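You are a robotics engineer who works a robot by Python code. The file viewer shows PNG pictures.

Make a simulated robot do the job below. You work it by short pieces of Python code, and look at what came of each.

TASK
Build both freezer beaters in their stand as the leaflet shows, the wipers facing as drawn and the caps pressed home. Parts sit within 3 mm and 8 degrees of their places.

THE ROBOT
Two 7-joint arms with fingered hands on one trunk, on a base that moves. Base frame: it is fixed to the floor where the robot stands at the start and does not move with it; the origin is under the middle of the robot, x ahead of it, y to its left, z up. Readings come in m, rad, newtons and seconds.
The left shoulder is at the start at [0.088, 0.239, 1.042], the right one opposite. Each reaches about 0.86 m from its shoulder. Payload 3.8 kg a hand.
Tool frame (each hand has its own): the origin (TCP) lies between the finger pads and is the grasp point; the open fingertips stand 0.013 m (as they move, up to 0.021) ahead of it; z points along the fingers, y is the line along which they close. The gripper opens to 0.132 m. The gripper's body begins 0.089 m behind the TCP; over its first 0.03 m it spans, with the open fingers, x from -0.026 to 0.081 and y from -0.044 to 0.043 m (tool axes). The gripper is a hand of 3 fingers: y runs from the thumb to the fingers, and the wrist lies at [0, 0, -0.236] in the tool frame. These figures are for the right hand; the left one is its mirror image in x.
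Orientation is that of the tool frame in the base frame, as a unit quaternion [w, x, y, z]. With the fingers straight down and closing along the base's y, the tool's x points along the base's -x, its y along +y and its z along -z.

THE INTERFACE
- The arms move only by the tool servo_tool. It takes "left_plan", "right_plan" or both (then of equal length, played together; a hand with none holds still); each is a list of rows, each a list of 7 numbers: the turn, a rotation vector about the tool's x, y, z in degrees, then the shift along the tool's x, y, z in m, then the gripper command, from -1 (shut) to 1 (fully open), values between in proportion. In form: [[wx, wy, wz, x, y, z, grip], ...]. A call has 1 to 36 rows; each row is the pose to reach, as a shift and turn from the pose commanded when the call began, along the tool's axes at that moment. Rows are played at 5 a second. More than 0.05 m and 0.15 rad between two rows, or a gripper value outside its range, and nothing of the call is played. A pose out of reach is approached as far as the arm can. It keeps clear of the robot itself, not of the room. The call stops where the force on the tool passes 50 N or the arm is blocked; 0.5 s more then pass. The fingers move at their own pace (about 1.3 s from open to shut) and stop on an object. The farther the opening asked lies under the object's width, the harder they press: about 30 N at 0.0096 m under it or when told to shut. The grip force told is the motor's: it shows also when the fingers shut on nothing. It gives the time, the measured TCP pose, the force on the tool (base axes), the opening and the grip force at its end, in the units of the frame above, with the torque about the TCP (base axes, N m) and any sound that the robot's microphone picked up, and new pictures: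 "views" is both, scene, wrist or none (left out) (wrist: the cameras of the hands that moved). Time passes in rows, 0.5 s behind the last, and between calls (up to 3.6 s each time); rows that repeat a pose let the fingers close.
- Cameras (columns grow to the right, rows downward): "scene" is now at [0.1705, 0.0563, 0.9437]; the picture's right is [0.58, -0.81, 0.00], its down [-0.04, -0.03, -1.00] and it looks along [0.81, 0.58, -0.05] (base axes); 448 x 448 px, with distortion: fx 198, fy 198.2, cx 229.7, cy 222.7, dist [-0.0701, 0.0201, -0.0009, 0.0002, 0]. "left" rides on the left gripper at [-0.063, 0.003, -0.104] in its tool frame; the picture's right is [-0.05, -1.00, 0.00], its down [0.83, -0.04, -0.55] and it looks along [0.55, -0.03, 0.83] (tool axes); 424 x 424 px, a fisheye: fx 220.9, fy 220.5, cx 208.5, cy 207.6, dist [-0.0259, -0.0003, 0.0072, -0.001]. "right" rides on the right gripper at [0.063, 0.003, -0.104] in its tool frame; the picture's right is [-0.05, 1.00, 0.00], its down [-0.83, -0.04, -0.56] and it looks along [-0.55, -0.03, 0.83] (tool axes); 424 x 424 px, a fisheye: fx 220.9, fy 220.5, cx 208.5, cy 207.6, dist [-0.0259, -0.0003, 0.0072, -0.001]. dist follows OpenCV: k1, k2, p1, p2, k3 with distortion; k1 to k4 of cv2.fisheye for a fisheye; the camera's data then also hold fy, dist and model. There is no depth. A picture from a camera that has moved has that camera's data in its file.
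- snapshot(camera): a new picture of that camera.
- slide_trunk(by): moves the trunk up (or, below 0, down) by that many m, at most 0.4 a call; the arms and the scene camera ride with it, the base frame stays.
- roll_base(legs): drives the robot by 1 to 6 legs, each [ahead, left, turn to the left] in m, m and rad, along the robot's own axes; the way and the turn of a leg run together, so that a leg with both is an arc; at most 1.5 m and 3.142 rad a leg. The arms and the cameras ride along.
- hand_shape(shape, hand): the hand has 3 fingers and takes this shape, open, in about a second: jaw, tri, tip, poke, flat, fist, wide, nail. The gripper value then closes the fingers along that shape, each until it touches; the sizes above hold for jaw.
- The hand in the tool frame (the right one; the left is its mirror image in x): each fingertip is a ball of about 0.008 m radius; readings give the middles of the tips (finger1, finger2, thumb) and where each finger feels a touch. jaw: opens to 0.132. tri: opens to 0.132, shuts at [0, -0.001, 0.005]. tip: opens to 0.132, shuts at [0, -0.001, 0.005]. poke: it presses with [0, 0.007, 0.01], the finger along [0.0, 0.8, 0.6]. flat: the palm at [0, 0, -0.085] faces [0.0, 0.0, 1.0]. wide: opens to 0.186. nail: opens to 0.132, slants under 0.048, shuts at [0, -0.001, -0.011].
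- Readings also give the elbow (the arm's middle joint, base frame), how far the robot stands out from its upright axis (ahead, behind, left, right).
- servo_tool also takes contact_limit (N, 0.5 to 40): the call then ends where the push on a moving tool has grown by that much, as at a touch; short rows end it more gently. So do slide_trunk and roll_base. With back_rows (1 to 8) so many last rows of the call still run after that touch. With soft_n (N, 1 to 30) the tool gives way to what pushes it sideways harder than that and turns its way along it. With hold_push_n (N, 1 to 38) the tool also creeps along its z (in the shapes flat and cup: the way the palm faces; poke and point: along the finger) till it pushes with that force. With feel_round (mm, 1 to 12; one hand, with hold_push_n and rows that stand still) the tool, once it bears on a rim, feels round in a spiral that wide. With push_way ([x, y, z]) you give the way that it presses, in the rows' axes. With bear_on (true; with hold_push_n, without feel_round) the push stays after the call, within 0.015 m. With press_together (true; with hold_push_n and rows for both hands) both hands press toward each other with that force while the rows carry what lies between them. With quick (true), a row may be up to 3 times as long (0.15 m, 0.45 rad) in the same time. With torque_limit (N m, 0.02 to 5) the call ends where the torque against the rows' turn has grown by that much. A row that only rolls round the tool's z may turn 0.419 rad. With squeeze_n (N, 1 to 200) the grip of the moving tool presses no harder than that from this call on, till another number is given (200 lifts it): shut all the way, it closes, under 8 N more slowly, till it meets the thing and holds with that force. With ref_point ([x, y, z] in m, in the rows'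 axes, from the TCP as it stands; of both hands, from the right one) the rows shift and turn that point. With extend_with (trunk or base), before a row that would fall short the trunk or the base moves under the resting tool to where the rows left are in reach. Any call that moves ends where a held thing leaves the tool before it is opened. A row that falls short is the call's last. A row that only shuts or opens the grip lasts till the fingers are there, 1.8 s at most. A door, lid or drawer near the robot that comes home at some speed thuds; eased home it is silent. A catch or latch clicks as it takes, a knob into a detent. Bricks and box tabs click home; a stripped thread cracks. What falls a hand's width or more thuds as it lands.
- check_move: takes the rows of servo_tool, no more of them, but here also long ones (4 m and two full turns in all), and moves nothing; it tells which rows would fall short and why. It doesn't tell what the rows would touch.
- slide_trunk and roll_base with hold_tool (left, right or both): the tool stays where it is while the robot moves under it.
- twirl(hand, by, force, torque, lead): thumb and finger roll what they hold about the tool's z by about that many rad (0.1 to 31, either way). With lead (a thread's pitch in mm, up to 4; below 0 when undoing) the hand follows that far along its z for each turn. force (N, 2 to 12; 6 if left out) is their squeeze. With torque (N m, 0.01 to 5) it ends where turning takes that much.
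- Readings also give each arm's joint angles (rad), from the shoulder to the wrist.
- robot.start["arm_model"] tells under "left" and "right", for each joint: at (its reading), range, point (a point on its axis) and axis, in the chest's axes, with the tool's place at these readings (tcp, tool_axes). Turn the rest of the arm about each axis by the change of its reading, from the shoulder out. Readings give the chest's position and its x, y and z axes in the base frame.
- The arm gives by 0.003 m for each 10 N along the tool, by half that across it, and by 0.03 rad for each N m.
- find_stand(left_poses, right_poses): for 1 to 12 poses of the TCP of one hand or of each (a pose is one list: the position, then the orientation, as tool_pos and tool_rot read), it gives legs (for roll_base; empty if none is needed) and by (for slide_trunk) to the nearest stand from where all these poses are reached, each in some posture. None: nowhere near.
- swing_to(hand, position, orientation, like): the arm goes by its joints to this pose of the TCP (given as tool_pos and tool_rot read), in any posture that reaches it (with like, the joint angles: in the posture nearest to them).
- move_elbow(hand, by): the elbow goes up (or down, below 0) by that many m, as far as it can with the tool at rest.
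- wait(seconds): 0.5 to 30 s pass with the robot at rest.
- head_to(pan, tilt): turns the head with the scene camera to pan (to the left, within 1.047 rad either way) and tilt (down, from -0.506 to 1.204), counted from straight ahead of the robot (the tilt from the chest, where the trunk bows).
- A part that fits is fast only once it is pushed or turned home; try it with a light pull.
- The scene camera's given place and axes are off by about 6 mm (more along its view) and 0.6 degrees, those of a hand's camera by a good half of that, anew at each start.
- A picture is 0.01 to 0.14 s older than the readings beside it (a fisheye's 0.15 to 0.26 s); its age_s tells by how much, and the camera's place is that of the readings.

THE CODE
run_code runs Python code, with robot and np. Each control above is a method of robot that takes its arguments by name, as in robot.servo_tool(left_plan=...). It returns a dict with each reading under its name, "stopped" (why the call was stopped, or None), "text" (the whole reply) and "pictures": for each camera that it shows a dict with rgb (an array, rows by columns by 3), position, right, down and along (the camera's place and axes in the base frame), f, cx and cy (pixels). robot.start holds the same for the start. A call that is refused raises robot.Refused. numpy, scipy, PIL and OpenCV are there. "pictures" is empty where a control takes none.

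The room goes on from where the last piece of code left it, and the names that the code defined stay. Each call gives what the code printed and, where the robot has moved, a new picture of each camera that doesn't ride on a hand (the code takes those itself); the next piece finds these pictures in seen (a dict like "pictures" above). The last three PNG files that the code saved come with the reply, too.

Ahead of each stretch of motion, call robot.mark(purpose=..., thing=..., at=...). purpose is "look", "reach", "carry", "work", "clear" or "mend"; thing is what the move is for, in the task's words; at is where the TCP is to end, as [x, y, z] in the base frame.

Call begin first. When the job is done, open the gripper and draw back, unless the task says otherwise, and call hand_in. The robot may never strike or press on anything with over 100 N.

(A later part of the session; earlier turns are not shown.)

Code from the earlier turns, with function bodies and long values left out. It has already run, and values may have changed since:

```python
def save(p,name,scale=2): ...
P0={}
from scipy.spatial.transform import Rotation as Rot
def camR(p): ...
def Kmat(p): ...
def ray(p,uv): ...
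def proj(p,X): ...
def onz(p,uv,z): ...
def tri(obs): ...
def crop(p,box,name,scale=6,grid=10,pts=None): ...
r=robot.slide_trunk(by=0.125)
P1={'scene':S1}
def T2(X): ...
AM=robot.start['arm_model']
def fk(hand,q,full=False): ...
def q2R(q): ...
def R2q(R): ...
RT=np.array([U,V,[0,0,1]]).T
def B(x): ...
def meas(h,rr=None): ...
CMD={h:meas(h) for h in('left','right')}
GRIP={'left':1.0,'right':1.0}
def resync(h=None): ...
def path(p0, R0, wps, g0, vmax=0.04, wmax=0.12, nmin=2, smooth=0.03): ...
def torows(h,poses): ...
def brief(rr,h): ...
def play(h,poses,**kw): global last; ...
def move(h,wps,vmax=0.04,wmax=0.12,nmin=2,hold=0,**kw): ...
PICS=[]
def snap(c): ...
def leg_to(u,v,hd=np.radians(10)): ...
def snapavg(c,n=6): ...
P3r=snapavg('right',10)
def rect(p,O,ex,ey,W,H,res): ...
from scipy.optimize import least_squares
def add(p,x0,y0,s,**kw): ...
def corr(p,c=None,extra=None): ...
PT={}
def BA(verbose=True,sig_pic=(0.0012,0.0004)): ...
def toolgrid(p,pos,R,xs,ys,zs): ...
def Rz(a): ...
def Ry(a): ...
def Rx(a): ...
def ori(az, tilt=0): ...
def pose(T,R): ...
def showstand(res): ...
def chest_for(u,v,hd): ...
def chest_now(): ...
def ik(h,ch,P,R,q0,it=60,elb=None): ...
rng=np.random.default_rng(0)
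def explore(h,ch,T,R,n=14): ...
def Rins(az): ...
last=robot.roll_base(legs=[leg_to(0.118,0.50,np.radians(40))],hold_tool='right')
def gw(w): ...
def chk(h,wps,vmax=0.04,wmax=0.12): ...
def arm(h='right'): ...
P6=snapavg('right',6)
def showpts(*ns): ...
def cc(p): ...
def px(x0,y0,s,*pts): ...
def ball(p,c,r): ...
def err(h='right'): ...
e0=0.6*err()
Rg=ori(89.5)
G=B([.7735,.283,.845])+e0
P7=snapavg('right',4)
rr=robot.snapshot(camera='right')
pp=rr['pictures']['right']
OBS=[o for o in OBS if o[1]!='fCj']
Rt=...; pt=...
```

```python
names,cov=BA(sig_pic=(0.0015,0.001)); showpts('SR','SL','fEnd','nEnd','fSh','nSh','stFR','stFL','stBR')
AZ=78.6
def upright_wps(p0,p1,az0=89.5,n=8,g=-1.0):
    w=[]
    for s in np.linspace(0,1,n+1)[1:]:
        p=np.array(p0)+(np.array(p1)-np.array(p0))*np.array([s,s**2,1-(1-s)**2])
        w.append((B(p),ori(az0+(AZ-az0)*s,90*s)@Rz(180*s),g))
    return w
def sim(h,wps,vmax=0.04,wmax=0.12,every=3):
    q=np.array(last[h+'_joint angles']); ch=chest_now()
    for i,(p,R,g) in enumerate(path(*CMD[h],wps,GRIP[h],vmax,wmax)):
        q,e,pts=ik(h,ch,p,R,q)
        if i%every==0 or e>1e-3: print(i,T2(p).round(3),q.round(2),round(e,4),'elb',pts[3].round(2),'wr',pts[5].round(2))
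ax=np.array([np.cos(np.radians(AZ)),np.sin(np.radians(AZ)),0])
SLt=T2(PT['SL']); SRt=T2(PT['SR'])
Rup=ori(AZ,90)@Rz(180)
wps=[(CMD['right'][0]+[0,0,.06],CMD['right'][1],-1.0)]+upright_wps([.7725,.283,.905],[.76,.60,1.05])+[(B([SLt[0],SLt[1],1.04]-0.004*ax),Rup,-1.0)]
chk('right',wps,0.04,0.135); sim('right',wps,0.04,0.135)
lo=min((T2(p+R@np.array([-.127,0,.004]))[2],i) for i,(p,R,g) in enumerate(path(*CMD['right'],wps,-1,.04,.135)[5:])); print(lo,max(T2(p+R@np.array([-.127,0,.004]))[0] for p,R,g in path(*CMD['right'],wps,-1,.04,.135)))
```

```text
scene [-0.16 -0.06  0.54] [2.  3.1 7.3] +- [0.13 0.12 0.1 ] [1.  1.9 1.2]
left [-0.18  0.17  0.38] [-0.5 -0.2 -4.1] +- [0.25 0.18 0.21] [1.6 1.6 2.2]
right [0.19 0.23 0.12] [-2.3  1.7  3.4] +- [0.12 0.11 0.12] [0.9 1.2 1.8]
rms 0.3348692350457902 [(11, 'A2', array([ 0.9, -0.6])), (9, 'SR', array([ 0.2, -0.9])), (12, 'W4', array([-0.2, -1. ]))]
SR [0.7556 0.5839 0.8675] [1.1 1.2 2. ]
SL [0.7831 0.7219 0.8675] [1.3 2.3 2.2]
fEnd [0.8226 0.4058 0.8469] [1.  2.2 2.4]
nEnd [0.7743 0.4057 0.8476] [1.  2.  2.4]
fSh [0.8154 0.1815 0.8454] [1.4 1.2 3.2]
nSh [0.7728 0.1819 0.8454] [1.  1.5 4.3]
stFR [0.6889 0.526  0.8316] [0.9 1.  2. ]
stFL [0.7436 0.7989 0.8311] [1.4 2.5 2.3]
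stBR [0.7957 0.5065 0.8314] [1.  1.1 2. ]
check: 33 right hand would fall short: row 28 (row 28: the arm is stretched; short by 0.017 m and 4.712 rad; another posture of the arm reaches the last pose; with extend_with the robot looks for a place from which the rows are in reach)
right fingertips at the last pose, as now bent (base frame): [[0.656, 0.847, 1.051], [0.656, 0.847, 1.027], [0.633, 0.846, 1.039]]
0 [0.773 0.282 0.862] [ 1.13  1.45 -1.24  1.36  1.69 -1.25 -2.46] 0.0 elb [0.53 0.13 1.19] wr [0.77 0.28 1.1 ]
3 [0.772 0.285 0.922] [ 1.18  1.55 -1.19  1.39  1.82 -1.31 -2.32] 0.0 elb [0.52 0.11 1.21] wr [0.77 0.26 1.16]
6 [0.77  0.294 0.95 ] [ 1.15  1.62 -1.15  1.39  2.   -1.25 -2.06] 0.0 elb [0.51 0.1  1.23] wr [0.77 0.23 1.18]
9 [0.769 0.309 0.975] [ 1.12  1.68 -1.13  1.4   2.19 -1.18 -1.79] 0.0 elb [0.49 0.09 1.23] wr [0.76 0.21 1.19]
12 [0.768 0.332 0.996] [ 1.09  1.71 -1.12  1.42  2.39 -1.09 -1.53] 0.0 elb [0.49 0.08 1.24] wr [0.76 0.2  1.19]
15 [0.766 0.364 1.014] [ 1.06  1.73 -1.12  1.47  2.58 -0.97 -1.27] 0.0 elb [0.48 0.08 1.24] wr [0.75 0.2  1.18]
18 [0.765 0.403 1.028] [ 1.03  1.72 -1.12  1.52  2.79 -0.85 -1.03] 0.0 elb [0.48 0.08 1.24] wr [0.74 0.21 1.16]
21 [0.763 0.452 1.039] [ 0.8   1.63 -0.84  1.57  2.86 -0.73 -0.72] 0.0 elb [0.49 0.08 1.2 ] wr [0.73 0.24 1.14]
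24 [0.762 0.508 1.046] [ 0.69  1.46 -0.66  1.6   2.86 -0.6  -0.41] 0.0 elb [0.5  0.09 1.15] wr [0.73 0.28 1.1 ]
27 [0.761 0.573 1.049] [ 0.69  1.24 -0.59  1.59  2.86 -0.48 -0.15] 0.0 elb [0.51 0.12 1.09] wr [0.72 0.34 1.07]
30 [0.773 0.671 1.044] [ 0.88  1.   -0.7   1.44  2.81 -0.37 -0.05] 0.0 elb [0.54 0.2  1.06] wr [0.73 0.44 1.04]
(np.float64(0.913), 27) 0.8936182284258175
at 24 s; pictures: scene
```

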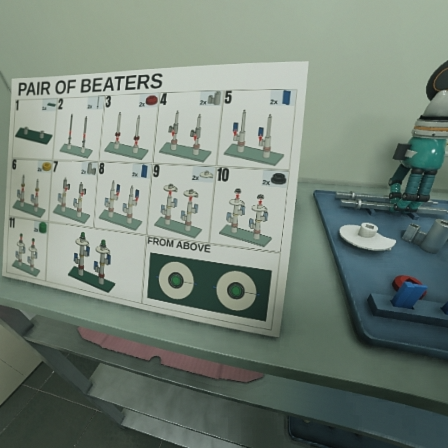

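```python
ch=chest_now()
def family(T,R,q0):
    # sweep the elbow round
    out=[]; rg=np.array(AM['right']['range'])
    for i in range(60):
        q=np.clip(np.array(q0)+rng.normal(0,.5,7),rg[:,0],rg[:,1]); q,e,pts=ik('right',ch,B(T),R,q,40)
        if e<1e-3: out.append(np.r_[pts[3],q])
    out=np.array(sorted(out,key=lambda a:a[2])); return out[::max(1,len(out)//7)].round(2)
for T in ([.783,.718,1.03],[.783,.718,.955],[.755,.58,.955]):
    print(T); print(family(T,Rup,[0.7,1.1,-0.4,1.5,2.5,-.6,0.1]))
def variant(p1,pend,ft,fr,fp):
    w=[(CMD['right'][0]+[0,0,.06],CMD['right'][1],-1.0)]; p0=np.array([.7725,.283,.905])
    for s in np.linspace(0,1,11)[1:]:
        w.append((B(p0+(np.array(p1)-p0)*np.array([s,fp(s),1-(1-s)**2])),ori(89.5+(AZ-89.5)*s,90*ft(s))@Rz(180*fr(s)),-1.0))
    if pend is not None: w.append((B(pend),Rup,-1.0))
    return w
for nm,w in [('stop at .6',variant([.76,.6,1.05],None,lambda s:s,lambda s:s,lambda s:s*s)),('stop at .5',variant([.76,.5,1.05],None,lambda s:s,lambda s:s,lambda s:s*s)),('near',variant([.70,.5,1.03],[.783,.718,1.03],lambda s:s,lambda s:s,lambda s:s)),('lin',variant([.783,.718,1.04],None,lambda s:s,lambda s:s,lambda s:s)),('lin2',variant([.783,.718,1.04],None,lambda s:s*s,lambda s:s,lambda s:s))]:
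    print(nm,end=' '); chk('right',w,0.04,0.135)
```

```text
[0.783, 0.718, 1.03]
[[ 0.5   0.32  0.96  0.79  0.46 -0.05  1.28  1.7  -0.76  0.47]
 [ 0.53  0.27  1.    0.84  0.68 -0.39  1.28  2.11 -0.53  0.34]
 [ 0.54  0.27  1.01  0.87  0.74 -0.5   1.29  2.29 -0.47  0.24]
 [ 0.54  0.26  1.03  0.9   0.79 -0.59  1.29  2.46 -0.43  0.14]
 [ 0.54  0.26  1.03  0.92  0.81 -0.63  1.29  2.53 -0.41  0.09]
 [ 0.55  0.25  1.04  0.94  0.83 -0.68  1.29  2.63 -0.4   0.03]
 [ 0.55  0.25  1.05  0.97  0.86 -0.76  1.29  2.79 -0.38 -0.08]
 [ 0.55  0.25  1.06  0.98  0.88 -0.79  1.29  2.86 -0.37 -0.13]]
[0.783, 0.718, 0.955]
[[ 0.48  0.33  0.94  0.76  0.37 -0.    1.11  1.8  -0.81  0.18]
 [ 0.5   0.3   0.96  0.78  0.52 -0.28  1.11  2.14 -0.65  0.08]
 [ 0.51  0.29  0.97  0.79  0.57 -0.36  1.11  2.26 -0.6   0.03]
 [ 0.51  0.29  0.98  0.8   0.6  -0.42  1.11  2.34 -0.58 -0.01]
 [ 0.52  0.28  0.99  0.82  0.64 -0.5   1.11  2.47 -0.55 -0.07]
 [ 0.52  0.28  0.99  0.84  0.67 -0.56  1.11  2.57 -0.53 -0.13]
 [ 0.53  0.28  1.    0.86  0.69 -0.62  1.11  2.68 -0.51 -0.2 ]
 [ 0.53  0.27  1.01  0.89  0.73 -0.72  1.12  2.85 -0.49 -0.3 ]]
[0.755, 0.58, 0.955]
[[ 0.43  0.25  0.91  0.47  0.45  0.22  1.43  1.79 -1.01  0.29]
 [ 0.45  0.19  0.94  0.45  0.68 -0.06  1.43  2.14 -0.77  0.17]
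 [ 0.46  0.18  0.96  0.46  0.77 -0.18  1.43  2.31 -0.7   0.08]
 [ 0.47  0.17  0.98  0.48  0.86 -0.29  1.43  2.49 -0.63 -0.03]
 [ 0.48  0.16  0.98  0.49  0.88 -0.34  1.43  2.56 -0.62 -0.07]
 [ 0.48  0.16  1.    0.52  0.94 -0.42  1.43  2.7  -0.59 -0.16]
 [ 0.49  0.15  1.01  0.53  0.96 -0.47  1.43  2.78 -0.57 -0.22]
 [ 0.49  0.15  1.01  0.55  0.99 -0.51  1.43  2.86 -0.56 -0.27]]
stop at .6 check: 30 right hand would fall short: row 28 (row 28: the arm is stretched; short by 0.018 m and 4.677 rad; another posture of the arm reaches the last pose; with extend_with the robot looks for a place from which the rows are in reach)
right fingertips at the last pose, as now bent (base frame): [[0.655, 0.727, 1.061], [0.655, 0.727, 1.037], [0.632, 0.726, 1.049]]
stop at .5 check: 30 every row is in reach
right fingertips at the last pose, as now bent (base frame): [[0.672, 0.629, 1.061], [0.672, 0.628, 1.037], [0.649, 0.627, 1.049]]
near check: 36 every row is in reach
right fingertips at the last pose, as now bent (base frame): [[0.657, 0.847, 1.041], [0.657, 0.847, 1.017], [0.634, 0.846, 1.029]]
lin check: 30 right hand would fall short: row 28 (row 28: the arm is stretched; short by 0.015 m and 5.306 rad; another posture of the arm reaches the last pose; with extend_with the robot looks for a place from which the rows are in reach)
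right fingertips at the last pose, as now bent (base frame): [[0.657, 0.847, 1.051], [0.657, 0.847, 1.027], [0.634, 0.846, 1.039]]
lin2 check: 31 right hand would fall short: row 29 (row 29: the arm is stretched; short by 0.012 m and 5.323 rad; another posture of the arm reaches the last pose; with extend_with the robot looks for a place from which the rows are in reach)
right fingertips at the last pose, as now bent (base frame): [[0.657, 0.847, 1.051], [0.657, 0.847, 1.027], [0.634, 0.846, 1.039]]
at 24 s; pictures: scene
```

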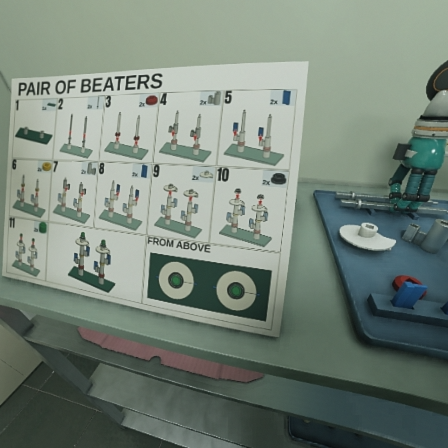

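```python
robot.mark(purpose="carry",thing="first shaft to the left socket",at=list(B([.783,.718,.955])))
w=variant([.745,.50,1.045],None,lambda s:s,lambda s:s,lambda s:s*s)
if 'every row' in chk('right',w,0.04,0.135)['text']:
    move('right',w,0.04,0.135); arm(); print(last['right_fingertips'])
    P8=snapavg('right',4); crop(P8,(0,0,424,424),'a.png',3,20,pts=proj(corr(P8),[PT[n] for n in ['SR','SL','stFR','stBR','stFL']]))
```

```text
check: 30 every row is in reach
right fingertips at the last pose, as now bent (base frame): [[0.657, 0.626, 1.056], [0.657, 0.626, 1.032], [0.634, 0.624, 1.044]]
t=30.5 right T[0.7449 0.5012 1.0435] cmd-meas(mm)[ 0.1 -1.2  1.5] rot[ 0.2 -0.  -0. ] F[ 0.   0.2 -3.3] w=0.0109 gf=30.0 stop=None
    right_touch: [[0.0117, 0.006, 0.0041], [-0.0115, 0.0059, 0.004], [0.0002, -0.0067, 0.0027]]
    right joints allow a turn about the tool's z of: [2.967, -3.491]
q [0.347, 1.203, -0.243, 1.641, 2.8, -0.602, -0.028] elbow [0.465 0.081 1.062] chest [0.109 0.494 1.179]
[[0.0123, 0.0107, 0.0038], [-0.0123, 0.0111, 0.0054], [-0.0002, -0.0128, 0.0022]]
at 30 s; pictures: scene, a.png
```

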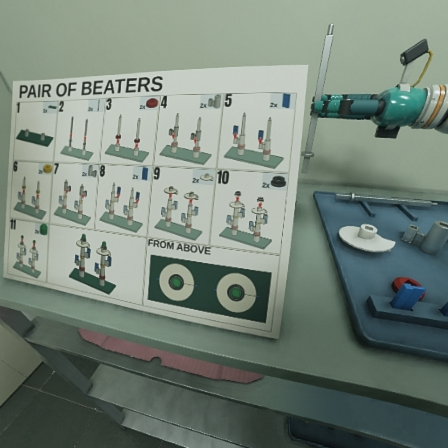

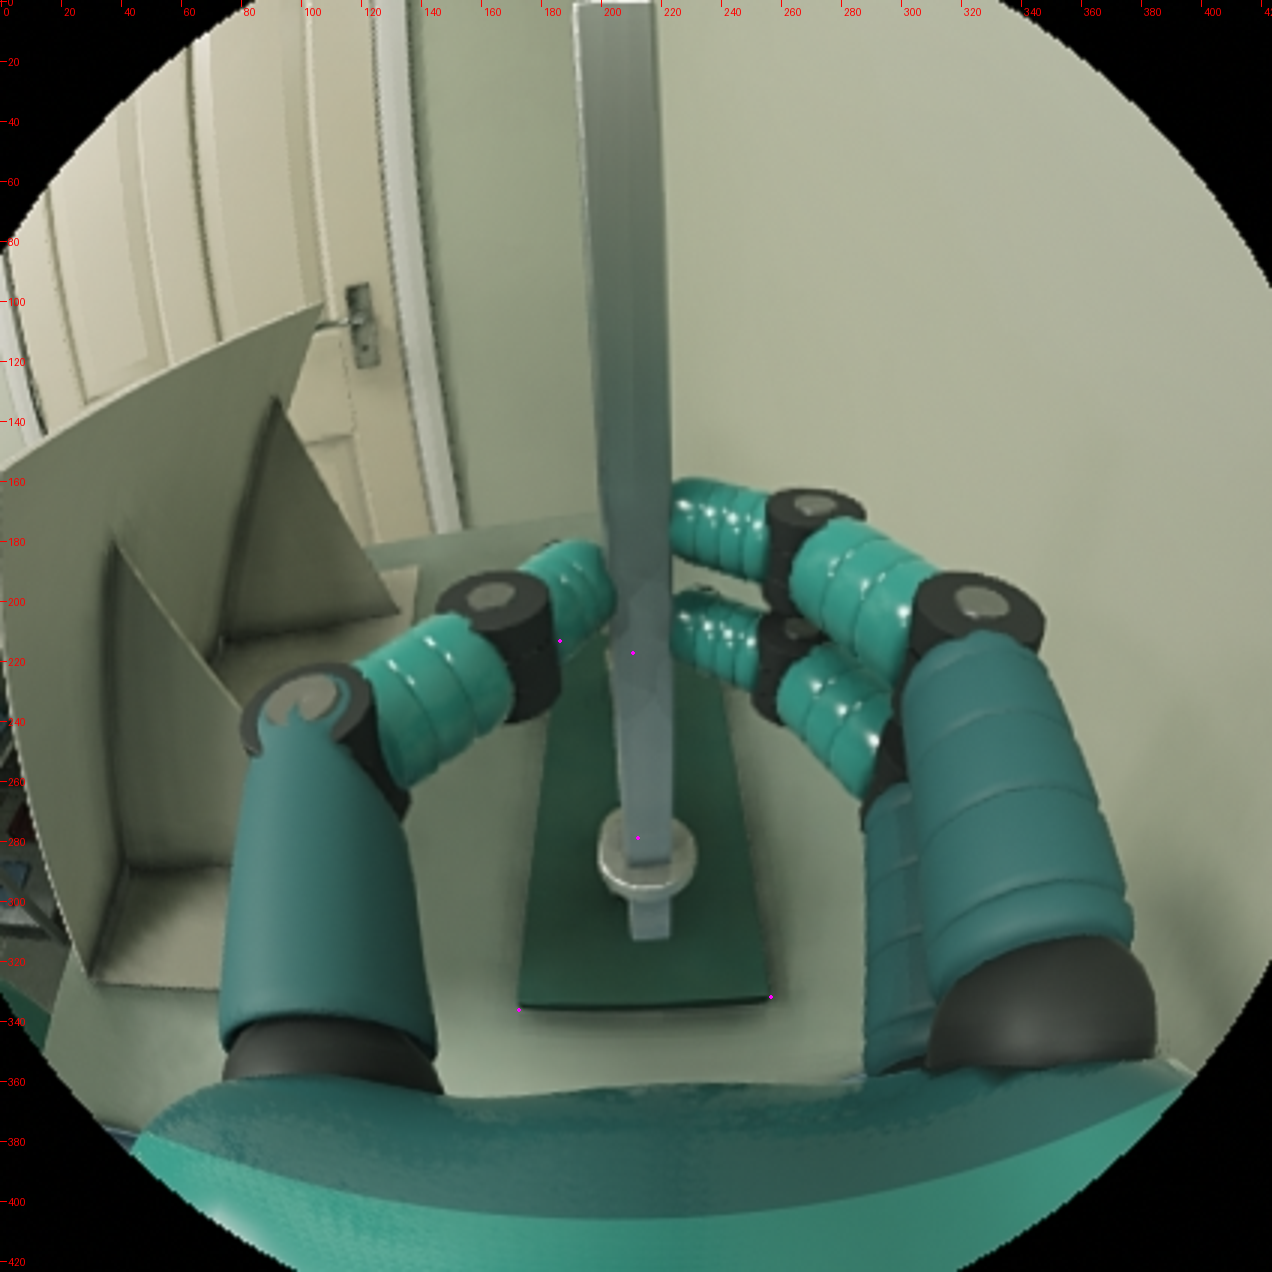

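```python
P9=snapavg('scene',6)
crop(P8,(160,255,270,345),'a.png',12)
crop(P8,(170,0,240,40),'b.png',12,5)
crop(P9,(290,15,360,180),'c.png',7)
```

```text
at 30 s; pictures: a.png, b.png, c.png
```

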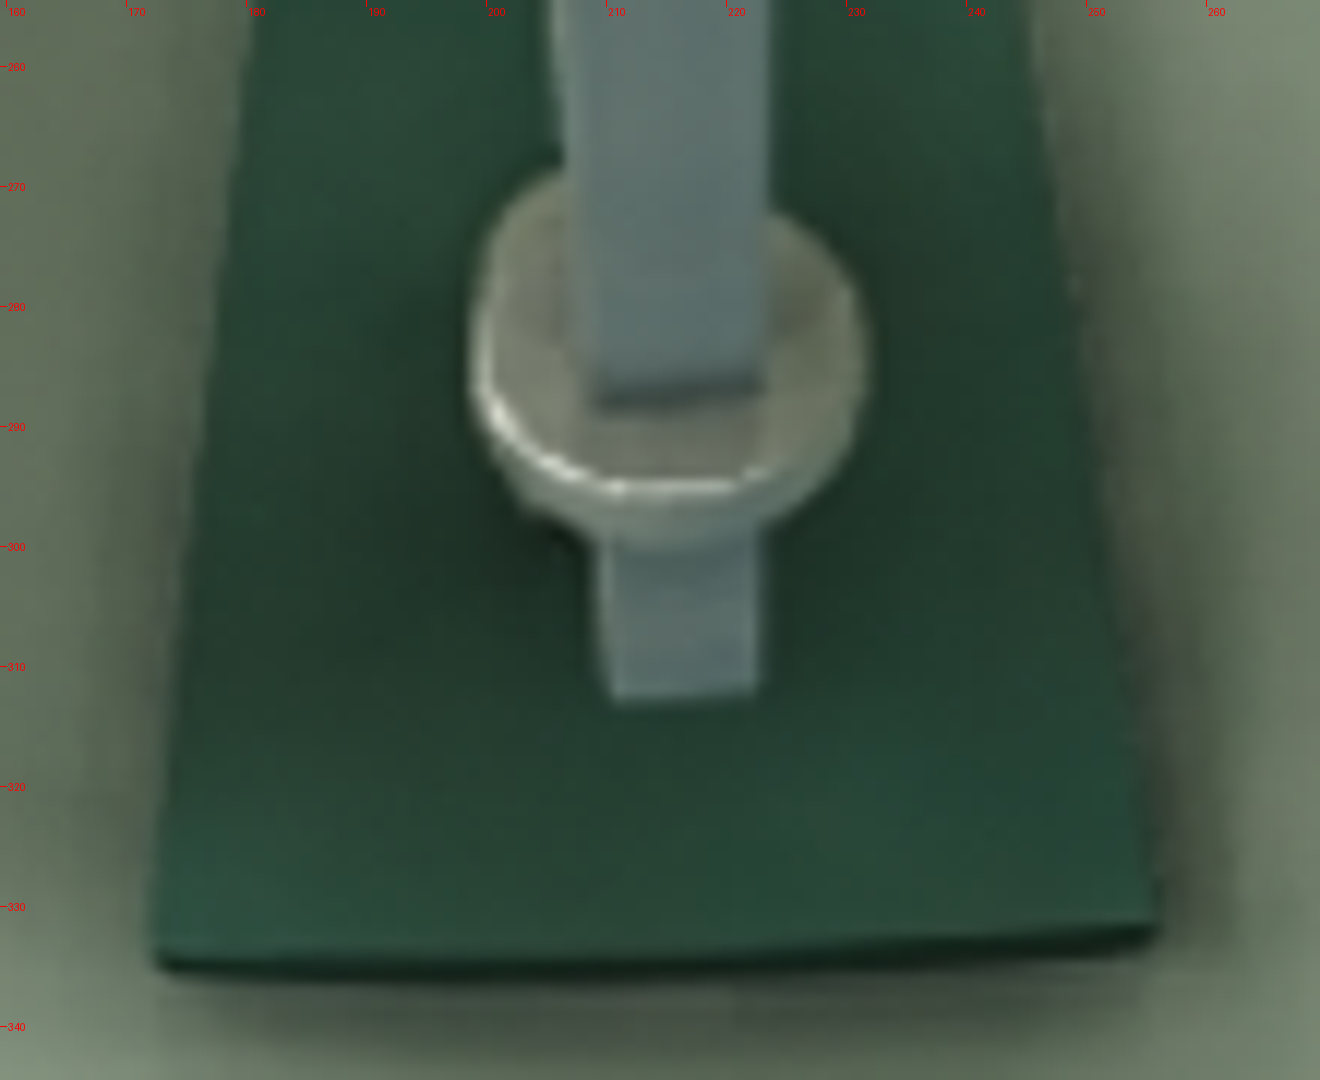

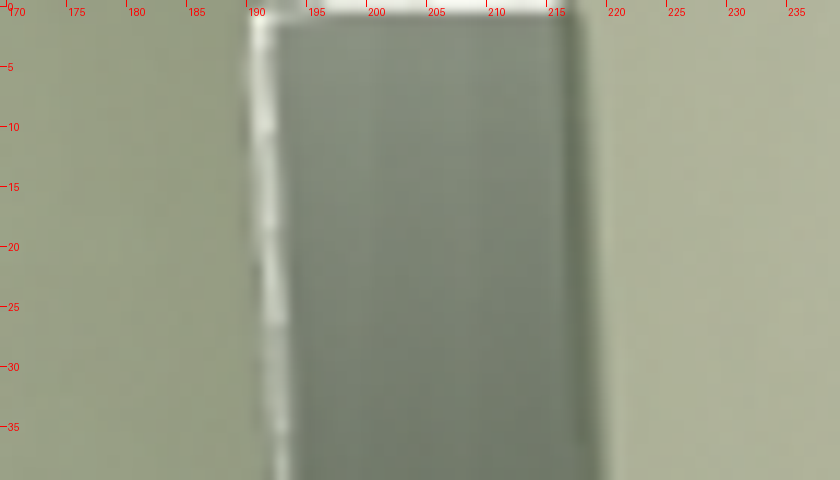

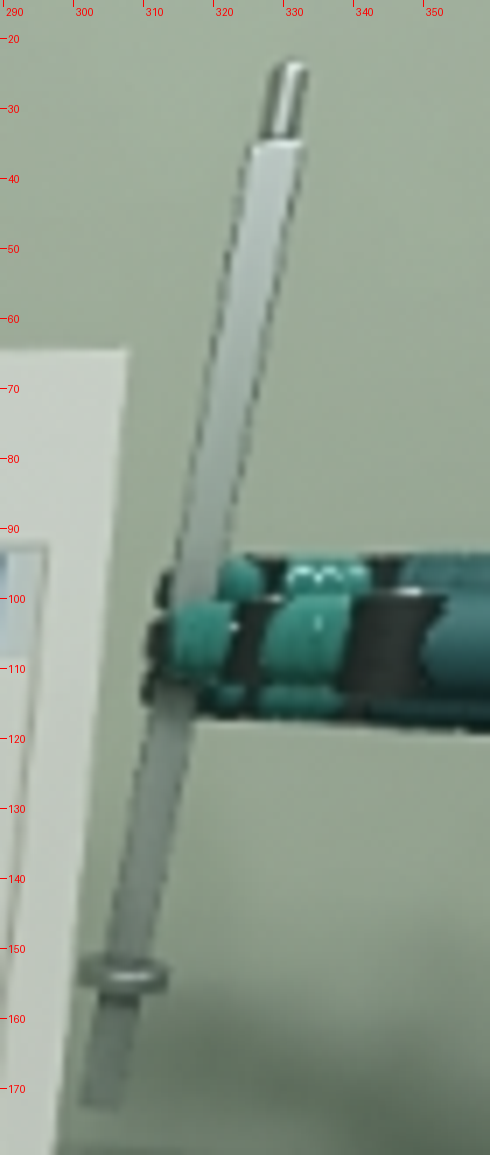

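```python
add(P8,160,255,12,stFR=(153,955),stBR=(1162,922))
names,cov=BA(sig_pic=(0.0015,0.001)); showpts('SR','SL','stFR','stBR')
MR=Rot.from_rotvec(np.radians([-25.9,-27.23,90.03])).as_matrix(); MP=np.array([.063,.003,-.104])
def handcam(p):
    q=dict(p); q['position']=MP.copy(); q['right'],q['down'],q['along']=MR.T; return corr(q)
def toolof(p):
    R=camR(p)@MR.T; return p['position']-R@MP,R
h7=handcam(P7)
def onplane(c,uv,n,d):
    r_=ray(c,uv); t=(d-c['position']@n)/(r_@n); return c['position']+r_*np.asarray(t)[...,None]
ez=np.array([0,0,1.])
for zf in(-.003,-.002,-.001): print(zf,(onplane(h7,np.r_[px(140,225,9,(657,816),(771,813)),px(90,0,7,(688,14),(879,8))],ez,zf)*1e3).round(1).tolist())
pt,Rt=toolof(P8); print(T2(pt))
h8=handcam(P8); c9=corr(P9)
o8=np.r_[px(160,255,12,(609,702),(760,693)),px(170,0,12,(247,14),(586,11))]; o9=px(290,15,7,(291,62),(276,143),(100,1108))
def shaftpts(x):
    c=np.array([x[0],x[1],x[2]]); R=Rot.from_rotvec([x[5],x[4],x[3]]).as_matrix()
    return c,R
def res(x):
    c,R=shaftpts(x); w=x[6]/2; L=x[7]
    A=c+np.array([[-.125,-w,-w],[-.125,w,-w],[L-.125,-w,-w],[L-.125,w,-w]])@R.T
    Bp=c+np.array([[L-.125+.017,0,0],[L-.125,0,0],[-.125,0,0]])@R.T
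    return np.r_[((proj(h8,A)-o8)/.25).ravel(),((proj(c9,pt+Bp@Rt.T)+x[8:10]-o9)/.3).ravel(),(x[2]-.004)/.001,x[5]/.03,(x[6]-.012)/.0003,(L-.2255)/.002,x[8:10]/1.0]
s=least_squares(res,[0,0,.004,0,0,0,.012,.2255,0,0],x_scale=.001); print((s.x*1e3).round(1),np.degrees(s.x[3:6]).round(2),s.fun.round(1))
c,Rs=shaftpts(s.x); print('end in tool',c+Rs@[-.125,0,0],'axis world',T2(Rt@Rs[:,0]))
SH=(c+Rs@[-.125,0,0],Rs)
```

```text
scene [-0.14 -0.04  0.54] [1.9 2.3 6.9] +- [0.13 0.12 0.1 ] [1.  1.5 1. ]
left [-0.19  0.17  0.4 ] [-0.6  0.3 -4.9] +- [0.26 0.18 0.21] [1.6 1.5 1.8]
right [0.18 0.2  0.12] [-2.1  2.3  2.5] +- [0.12 0.11 0.1 ] [0.8 0.9 1.1]
rms 0.34182174486588457 [(11, 'A2', array([ 1. , -0.6])), (9, 'SR', array([ 0.2, -0.9])), (12, 'W4', array([-0.2, -1. ]))]
SR [0.7556 0.5838 0.8686] [0.8 1.1 1.3]
SL [0.7832 0.7218 0.8686] [1.  2.2 1.5]
stFR [0.6889 0.5264 0.8326] [0.6 0.9 1.2]
stBR [0.7955 0.5059 0.8327] [0.7 1.  1.2]
-0.003 [[-125.8, -4.7, -3.0], [-126.2, 7.0, -3.0], [99.1, -5.6, -3.0], [98.7, 6.0, -3.0]]
-0.002 [[-127.7, -4.8, -2.0], [-128.1, 7.1, -2.0], [99.5, -5.7, -2.0], [99.1, 6.0, -2.0]]
-0.001 [[-129.5, -4.8, -1.0], [-130.0, 7.1, -1.0], [99.9, -5.8, -1.0], [99.5, 6.1, -1.0]]
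[0.7451027  0.50298734 1.0446891 ]
[  -0.8    0.2    3.9   10.1   14.1   32.4   11.9  224.8  973.8 -268.9] [0.58 0.81 1.86] [-0.5  0.1  0.3 -0.   0.3  1.3 -0.  -1.3  0.9 -4.7 -1.1  4.8 -0.1  0.  -0.1  1.1 -0.3 -0.3  1.  -0.3]
end in tool [-0.12578924 -0.00112495  0.0056082 ] axis world [ 0.00908916 -0.01102178  0.99989795]
at 30 s; pictures: none, as the robot has not moved
```

```python
def shaft_tool(end_T,az=AZ):
    Rw=ori(az,90)@Rz(180)          # wanted shaft frame
    Rs=Rot.from_rotvec(Rot.from_matrix(SH[1]).as_rotvec()*[0.3,1,1]).as_matrix()
    R=Rw@Rs.T
    return B(end_T)-R@SH[0],R
SLt=T2(PT['SL']); SRt=T2(PT['SR'])
pa,Ra=shaft_tool(SLt+[0,0,.04]); pb,_=shaft_tool(SLt+[0,0,.016]); pc,_=shaft_tool(SLt+[0,0,-.036])
w=[(pa-B(ax*0.03),Ra,-1.),(pb,Ra,-1.)]
chk('right',w+[(pc,Ra,-1.)],0.02); sim('right',w+[(pc,Ra,-1.)],0.02,every=2)
```

```text
check: 16 every row is in reach
right fingertips at the last pose, as now bent (base frame): [[0.656, 0.847, 0.97], [0.656, 0.848, 0.946], [0.633, 0.846, 0.957]]
0 [0.746 0.508 1.045] [ 0.37  1.19 -0.26  1.64  2.79 -0.59 -0.02] 0.0001 elb [0.47 0.09 1.06] wr [0.7  0.28 1.04]
2 [0.752 0.542 1.043] [ 0.48  1.15 -0.35  1.62  2.75 -0.53  0.  ] 0.0 elb [0.49 0.11 1.05] wr [0.7  0.31 1.04]
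4 [0.758 0.581 1.04 ] [ 0.59  1.1  -0.45  1.58  2.71 -0.47  0.03] 0.0 elb [0.5  0.13 1.05] wr [0.71 0.35 1.04]
6 [0.765 0.62  1.038] [ 0.7   1.04 -0.54  1.53  2.67 -0.42  0.05] 0.0 elb [0.52 0.16 1.05] wr [0.72 0.39 1.04]
8 [0.771 0.658 1.036] [ 0.8   0.97 -0.62  1.46  2.63 -0.39  0.06] 0.0 elb [0.53 0.2  1.05] wr [0.72 0.43 1.04]
10 [0.778 0.695 1.029] [ 0.88  0.88 -0.67  1.37  2.61 -0.37  0.06] 0.0 elb [0.54 0.23 1.04] wr [0.73 0.46 1.03]
12 [0.782 0.718 1.002] [ 0.89  0.77 -0.66  1.24  2.59 -0.41 -0.02] 0.0 elb [0.54 0.26 1.02] wr [0.73 0.49 1.  ]
14 [0.782 0.718 0.966] [ 0.85  0.7  -0.61  1.16  2.59 -0.47 -0.11] 0.0 elb [0.53 0.27 1.  ] wr [0.73 0.49 0.97]
at 30 s; pictures: scene
```

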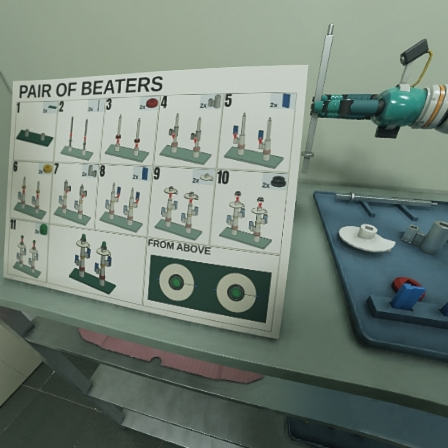

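```python
pb,_=shaft_tool(SLt+[0,0,.025])
move('right',[(pa-B(ax*0.03),Ra,-1.),(pb,Ra,-1.)],0.03,hold=2); arm()
P10=snapavg('right',6)
def sq(c,w,az,n=5):
    R=Rz(az); cs=np.array([[1,1,0],[1,-1,0],[-1,-1,0],[-1,1,0],[1,1,0]])*w/2
    return B(np.array(c)+np.vstack([np.linspace(cs[i],cs[i+1],n) for i in range(4)])@R.T)
def circ(c,r,n=24):
    a=np.linspace(0,2*np.pi,n,endpoint=False); return B(np.array(c)+r*np.c_[np.cos(a),np.sin(a),0*a])
crop(P10,(180,270,255,350),'a.png',14,5,pts=proj(corr(P10),np.vstack([sq(SLt,.013,AZ,2),circ(SLt,.015,12)])))
crop(P10,(0,0,424,424),'b.png',2,20)
```

```text
t=32.9 right T[0.7818 0.7185 1.0191] cmd-meas(mm)[ 0.4 -0.4  0.4] rot[ 0.1  0.2 -0.2] F[-0.5 -0.  -2.5] w=0.0109 gf=30.0 stop=None
    right_touch: [[0.012, 0.0058, 0.0043], [-0.0112, 0.0061, 0.0041], [-0.0002, -0.005, 0.0029]]
    right joints allow a turn about the tool's z of: [3.142, -3.316]
q [0.859, 0.724, -0.501, 1.269, 2.269, -0.473, 0.229] elbow [0.531 0.264 1.011] chest [0.109 0.494 1.178]
at 33 s; pictures: scene, a.png, b.png
```

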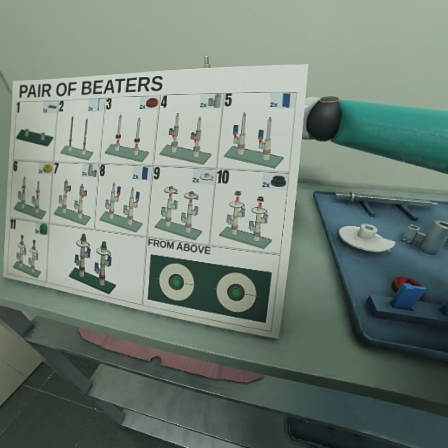

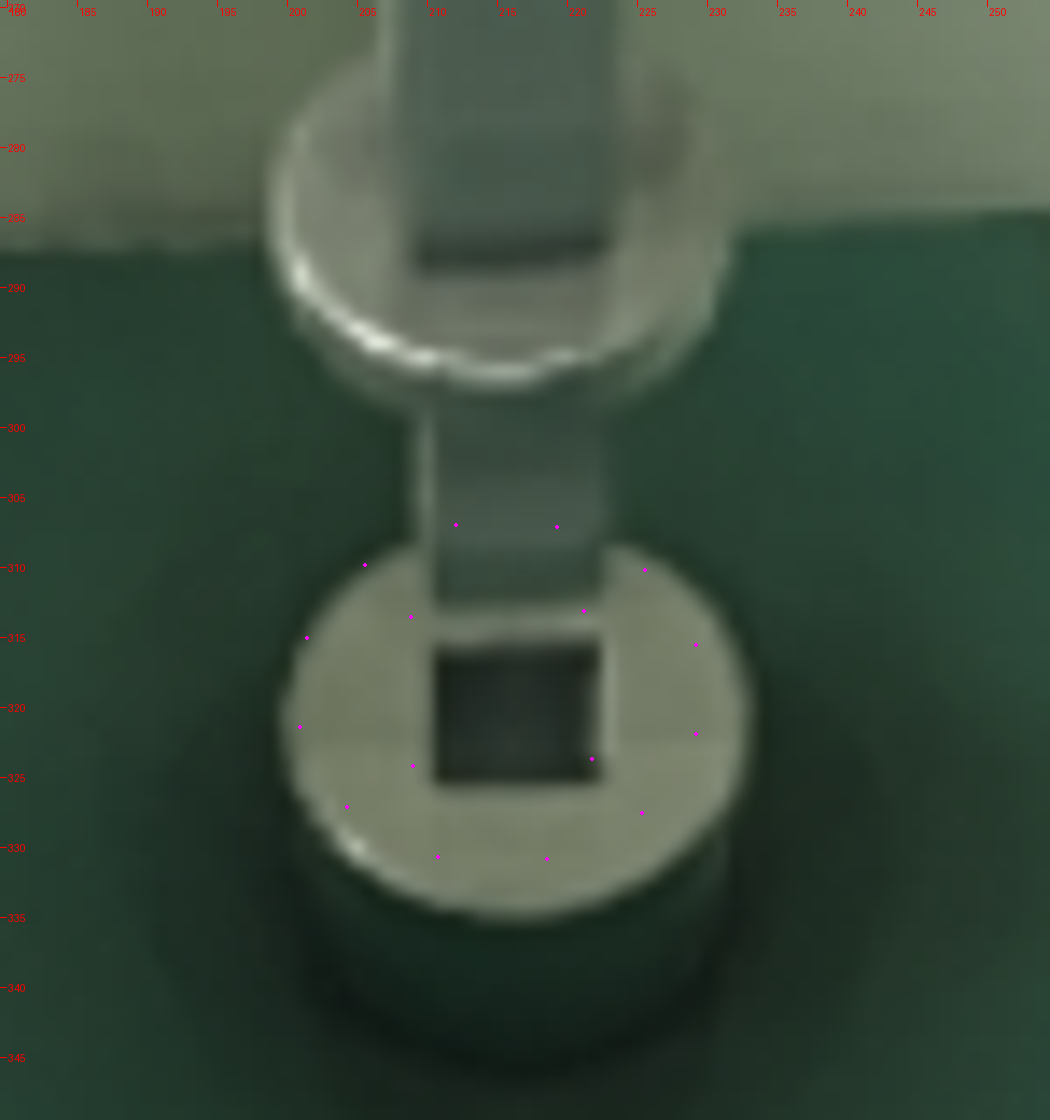

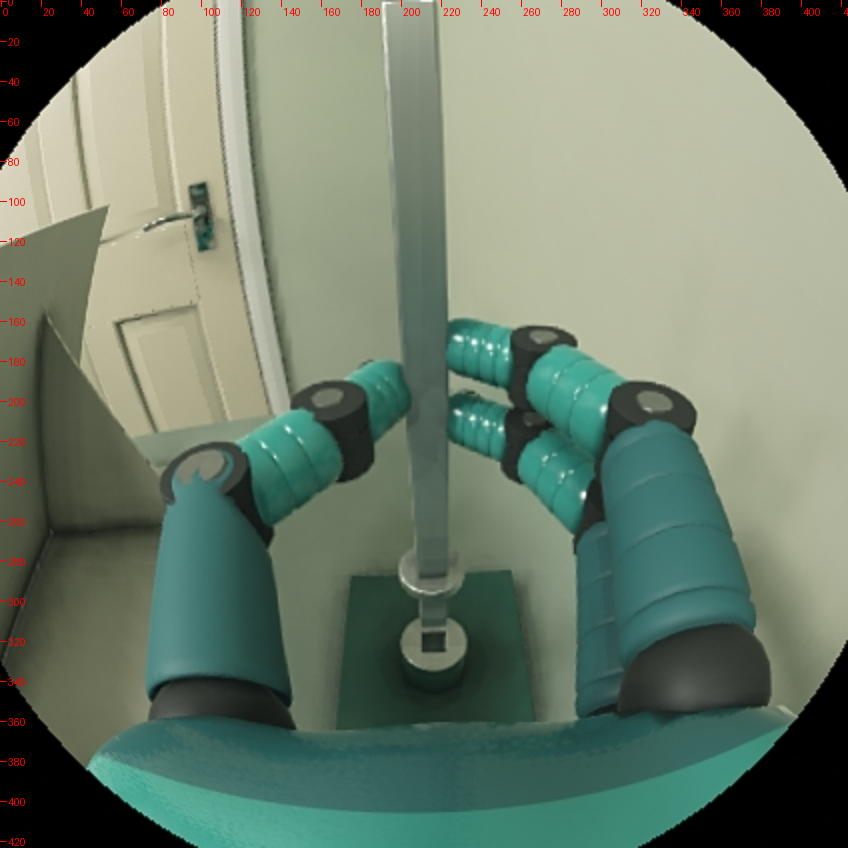

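```python
add(P10,180,270,14,SL=(517,714))
crop(P10,(160,275,275,362),'a.png',10)
add(P10,0,0,2,stFL=(351,576),stBL=(511,570))
names,cov=BA(sig_pic=(0.0015,0.001)); showpts('SR','SL','stFR','stBR','stFL','stBL')
pt,Rt=toolof(P10); c10=corr(P10)
E=pt+Rt@SH[0]; print('end',T2(E).round(4))
for z in(.866,.8686,.871):
    X=T2(onz(c10,px(180,270,14,(433,647),(603,637),(603,784),(433,788)),z)); d=np.roll(X,-1,0)-X
    print(z,X.mean(0).round(4),((X.mean(0)-T2(E))*1e3).round(1),(np.linalg.norm(d,axis=1)*1e3).round(1),np.degrees(np.arctan2(d[:,1],d[:,0])).round(1))
print(proj(handcam(P10),SH[0]+SH[1]@[0,0,-.006]),px(180,270,14,(520,608)))
```

```text
scene [-0.16 -0.03  0.55] [1.9 2.4 7.1] +- [0.12 0.11 0.1 ] [1.  1.4 1. ]
left [-0.19  0.17  0.4 ] [-0.6  0.1 -4.7] +- [0.26 0.18 0.21] [1.6 1.5 1.8]
right [0.2  0.22 0.12] [-2.4  2.2  2.8] +- [0.11 0.1  0.1 ] [0.8 0.9 1.1]
rms 0.33560056201722516 [(11, 'A2', array([ 0.9, -0.6])), (12, 'W4', array([-0.2, -1. ]))]
SR [0.7557 0.5838 0.8682] [0.7 1.1 1.2]
SL [0.7835 0.7205 0.8683] [0.8 1.5 1.4]
stFR [0.689  0.5264 0.8323] [0.6 0.9 1.2]
stBR [0.7956 0.5059 0.8323] [0.6 1.  1.2]
stFL [0.744  0.7996 0.8317] [0.8 1.8 1.5]
stBL [0.8507 0.7773 0.8332] [0.9 2.  1.8]
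end [0.7845 0.7219 0.8927]
0.866 [0.7842 0.7209 0.866 ] [ -0.3  -1.  -26.7] [12.8 12.9 12.4 12.4] [ -10.  -104.   167.7   77.7]
0.8686 [0.7839 0.7197 0.8686] [ -0.6  -2.2 -24.1] [12.7 12.7 12.3 12.2] [ -10.  -104.   167.7   77.7]
0.871 [0.7837 0.7185 0.871 ] [ -0.8  -3.4 -21.7] [12.5 12.6 12.1 12.1] [ -10.  -104.   167.7   77.7]
[216.70756499 313.01533577] [[216.64285714 312.92857143]]
at 33 s; pictures: a.png
```

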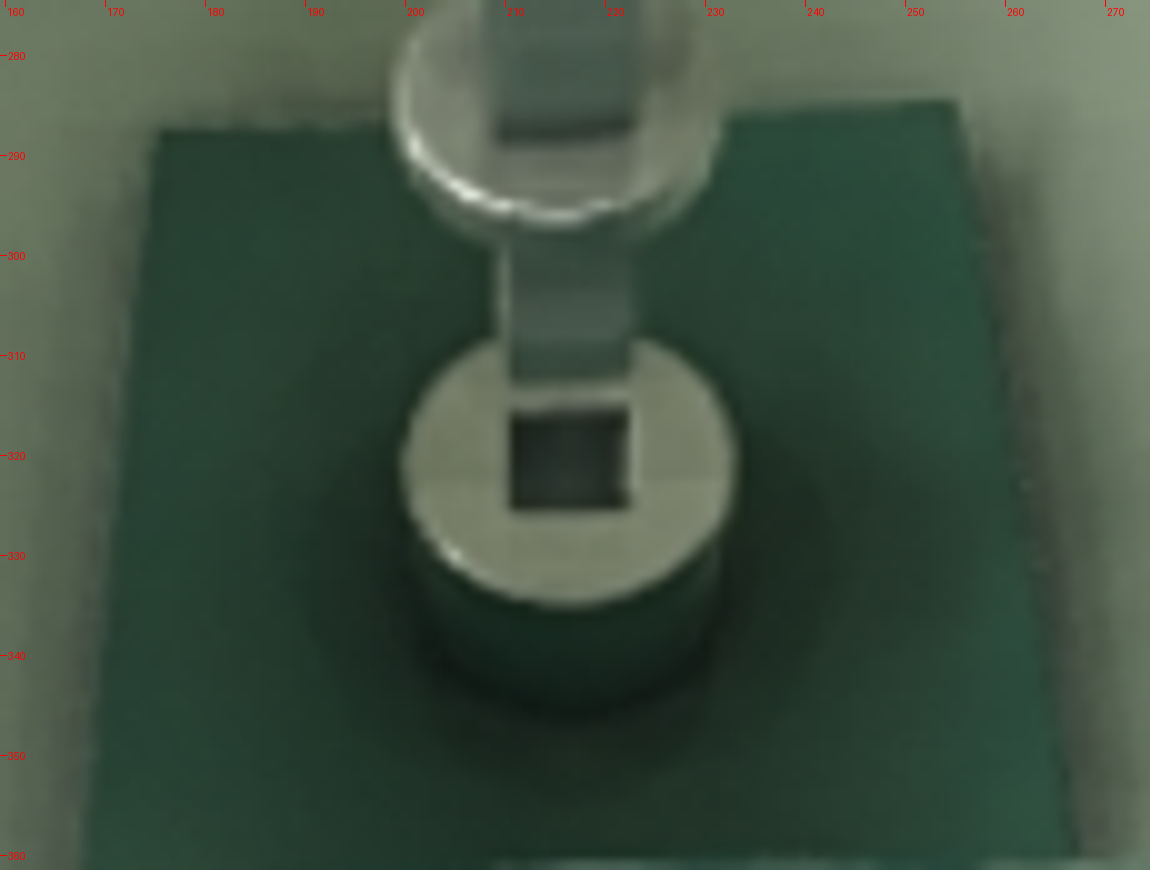

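```python
def line(p0,p1,R,g,step):
    n=max(1,int(np.ceil(np.linalg.norm(np.array(p1)-p0)/step-1e-6))); return [(p0+(np.array(p1)-p0)*(i+1)/n,R,g) for i in range(n)]
p0,R0=CMD['right']
p1=p0+B([-.0006,-.0021,-.016]); p2=p1+[0,0,-.016]
play('right',line(p0,p1,R0,-1.,.005)+line(p1,p2,R0,-1.,.002),contact_limit=4)
P11=snapavg('right',4); crop(P11,(180,270,255,350),'a.png',14,5)
print(T2(toolof(P11)[0]))
```

```text
t=35.9 right T[0.7824 0.7177 0.9904] cmd-meas(mm)[0. 0. 0.] rot[0. 0. 0.] F[0.5 0.  0.8] w=0.0106 gf=30.1 stop=stopped in row 12 (right hand): the force on the tool changed by as much as was asked; the commanded pose now lies on the row's line, as far along as the tool got
    right_touch: [[0.0115, 0.0048, 0.004], [-0.0111, 0.0052, 0.004], [-0.0002, -0.0073, 0.0032]]
    right joints allow a turn about the tool's z of: [3.142, -3.316]
    stopped in row 12 (right hand): the force on the tool changed by as much as was asked; the commanded pose now lies on the row's line, as far along as the tool got
[0.78265914 0.71580409 0.99251668]
at 36 s; pictures: scene, a.png
```

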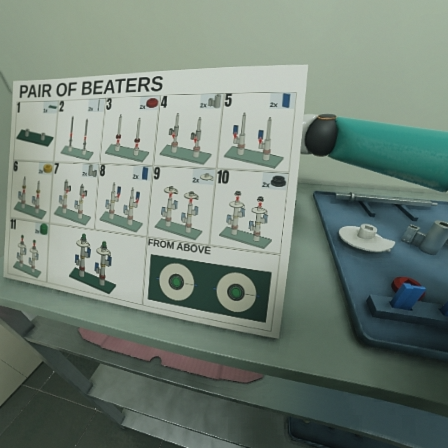

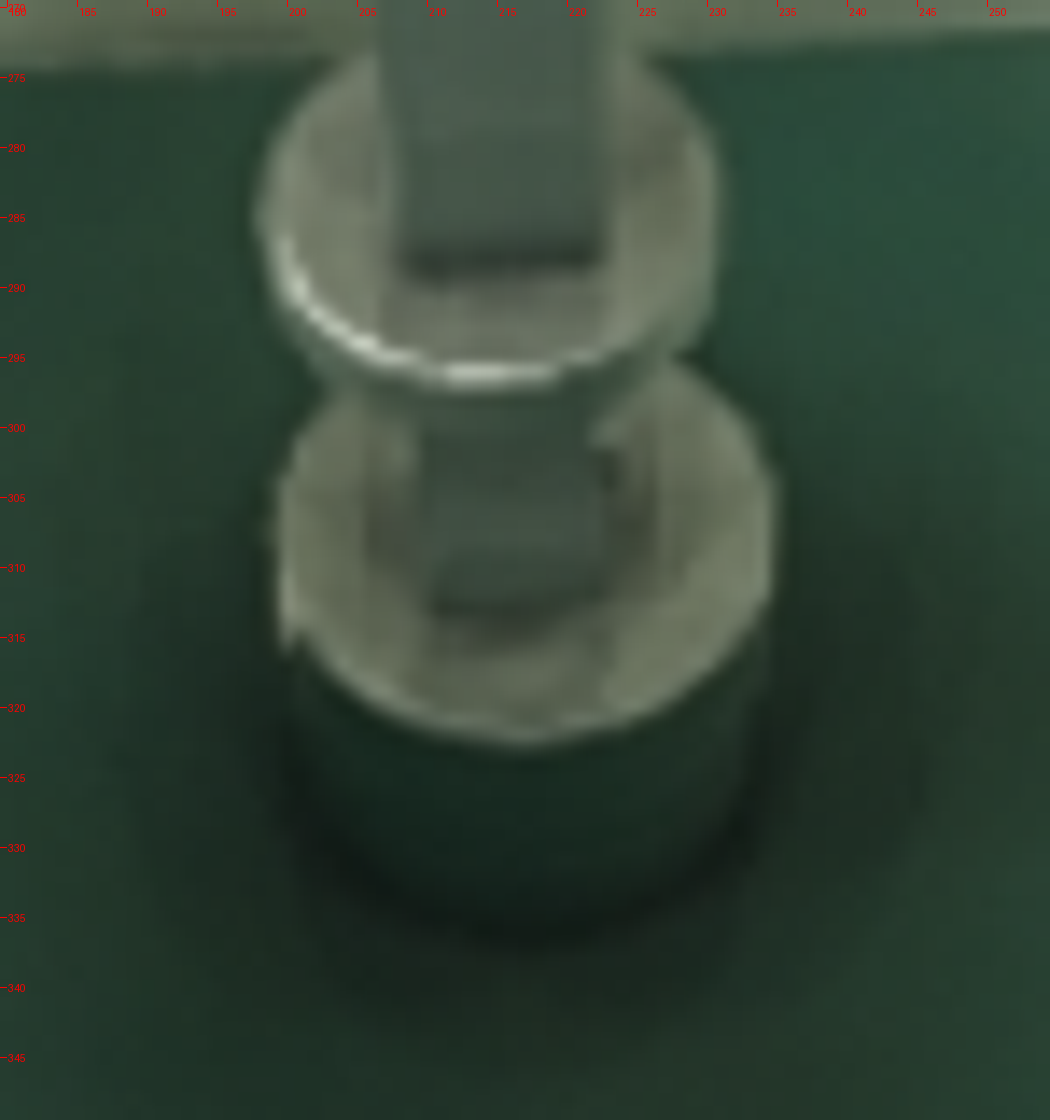

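```python
from scipy.ndimage import map_coordinates, gaussian_filter
def play(h,poses,**kw):
    global last
    rows=torows(h,poses); p0,R0=CMD[h]
    rr=robot.servo_tool(**{h+'_plan':rows},**kw); last=rr
    GRIP[h]=poses[-1][2]
    if 'hold_push_n' in kw or 'soft_n' in kw: CMD[h]=(meas(h,rr)[0],poses[-1][1])
    elif rr['stopped']:
        m=meas(h,rr)[0]; best=(1e9,); a=p0
        for p,R,g in poses:
            d=np.array(p)-a; t=np.clip((m-a)@d/max(d@d,1e-12),0,1); x=a+t*d; e=np.linalg.norm(x-m)
            if e<best[0]: best=(e,x,R,g)
            a=np.array(p)
        CMD[h]=(best[1],best[2]) if best[0]<.004 else meas(h,rr); GRIP[h]=best[3]
    else: CMD[h]=(np.array(poses[-1][0]),poses[-1][1])
    brief(rr,h); return rr
def brief(rr,h):
    p,R=meas(h,rr)
    print(f"t={rr['time_s']} {h} T{T2(p).round(4)} cmd-meas(mm){(T2(CMD[h][0]-p)*1e3).round(1)} rot{np.degrees(Rot.from_matrix(CMD[h][1]@R.T).as_rotvec()@RT).round(1)} F{T2(rr[h+'_wrist_force']).round(1)} M{T2(rr[h+'_ft_torque']).round(2)} w={rr[h+'_width']} gf={rr[h+'_grip_force']}")
    for l in rr['text'].split('\n'):
        k=l.split(':')[0]
        if not(k.startswith('left_') or k.startswith('right_') or 'joints allow' in k or k in('time_s','trunk travel left (down, up)','robot x, y, heading','stands out','chest position','chest axes','head pan, tilt')) or 'touch' in k: print('   ',l)
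def edges(img,uv,nrm,rng_=3.0,pol=0,chan=None):
    s=np.arange(-rng_-1,rng_+1.01,.25); P=uv[:,None,:]+s[None,:,None]*nrm[:,None,:]
    f=img.astype(float)
    if chan is not None: f=(f@np.array(chan,float))[...,None]
    prof=np.stack([map_coordinates(f[...,k],[P[...,1],P[...,0]],order=3,mode='nearest') for k in range(f.shape[2])],-1)
    g=prof[:,4:]-prof[:,:-4]; sc=s[2:-2]
    pol=np.broadcast_to(pol,(len(uv),))
    m=np.where(pol[:,None]==0,np.linalg.norm(g,axis=2)/np.sqrt(g.shape[2]),np.maximum(g.mean(2)*pol[:,None],0))
    m2=m*np.exp(-.5*(sc/(rng_*1.2))**2); i=np.clip(m2.argmax(1),1,len(sc)-2); k=np.arange(len(uv))
    a,b,c=m[k,i-1],m[k,i],m[k,i+1]; off=np.clip(.5*(a-c)/np.minimum(a-2*b+c,-1e-6),-1,1)
    return sc[i]+.25*off,b
def fitedges(p,cam,model,x0,prior=None,pol=0,chan=None,ranges=(4,3,2,1.5,1.2),minmag=4,mask=None):
    # model(x)->(points Nx3, outward normals Nx3) in cam's frame
    x=np.array(x0,float)
    for rg in ranges:
        X,N=model(x); uv=proj(cam,X)
        Tn=np.cross(N,[0,0,1.]) if not hasattr(model,'tan') else model.tan(x)
        t=proj(cam,X+1e-4*Tn)-uv; n=np.c_[t[:,1],-t[:,0]]; n/=np.linalg.norm(n,axis=1)[:,None]
        n*=np.sign(np.sum(n*(proj(cam,X+1e-4*N)-uv),1))[:,None]
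        d,mag=edges(p['rgb'],uv,n,rg,pol,chan); tgt=uv+d[:,None]*n
        w=(mag>minmag)*np.minimum(mag/np.maximum(np.median(mag),1e-6),1)
        if mask is not None: w=w*mask(uv)
        def res(x):
            r_=w*np.sum((proj(cam,model(x)[0])-tgt)*n,1)/.25
            return np.r_[r_,(x-np.array(x0))/np.array(prior)] if prior is not None else r_
        s=least_squares(res,x,loss='cauchy',f_scale=1.5,x_scale=.001); x=s.x
    r_=s.fun[:len(uv)][w>0]*.25
    return x,np.median(np.abs(r_)),tgt[w>0]
def circmodel(z,angs,base=True):
    a=np.radians(angs); N=np.c_[np.cos(a),np.sin(a),0*a]
    def m(x): return (B(np.array([x[0],x[1],z])+x[2]*N),B(N))
    return m
for P_,zz in((P10,.8675),(P11,.8675)):
    c=corr(P_); m=circmodel(zz,np.r_[np.arange(150,215,5),np.arange(300,385,5),np.arange(215,300,5)])
    x,e,t=fitedges(P_,c,m,[.784,.7203,.017],pol=-1)
    pt,Rt=toolof(P_); E=pt+Rt@SH[0]
    print((x*1e3).round(1),e,(T2(E)*1e3).round(1))
crop(P11,(180,270,255,350),'a.png',14,5,pts=np.vstack([t,proj(c,sq([x[0],x[1],zz],.0126,AZ,2))]))
```

```text
[783.9 720.2  17.1] 0.07810810990623766 [784.5 721.9 892.7]
[784.7 719.1  16.9] 0.10276214874012318 [784.1 719.1 866.6]
at 36 s; pictures: a.png
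```

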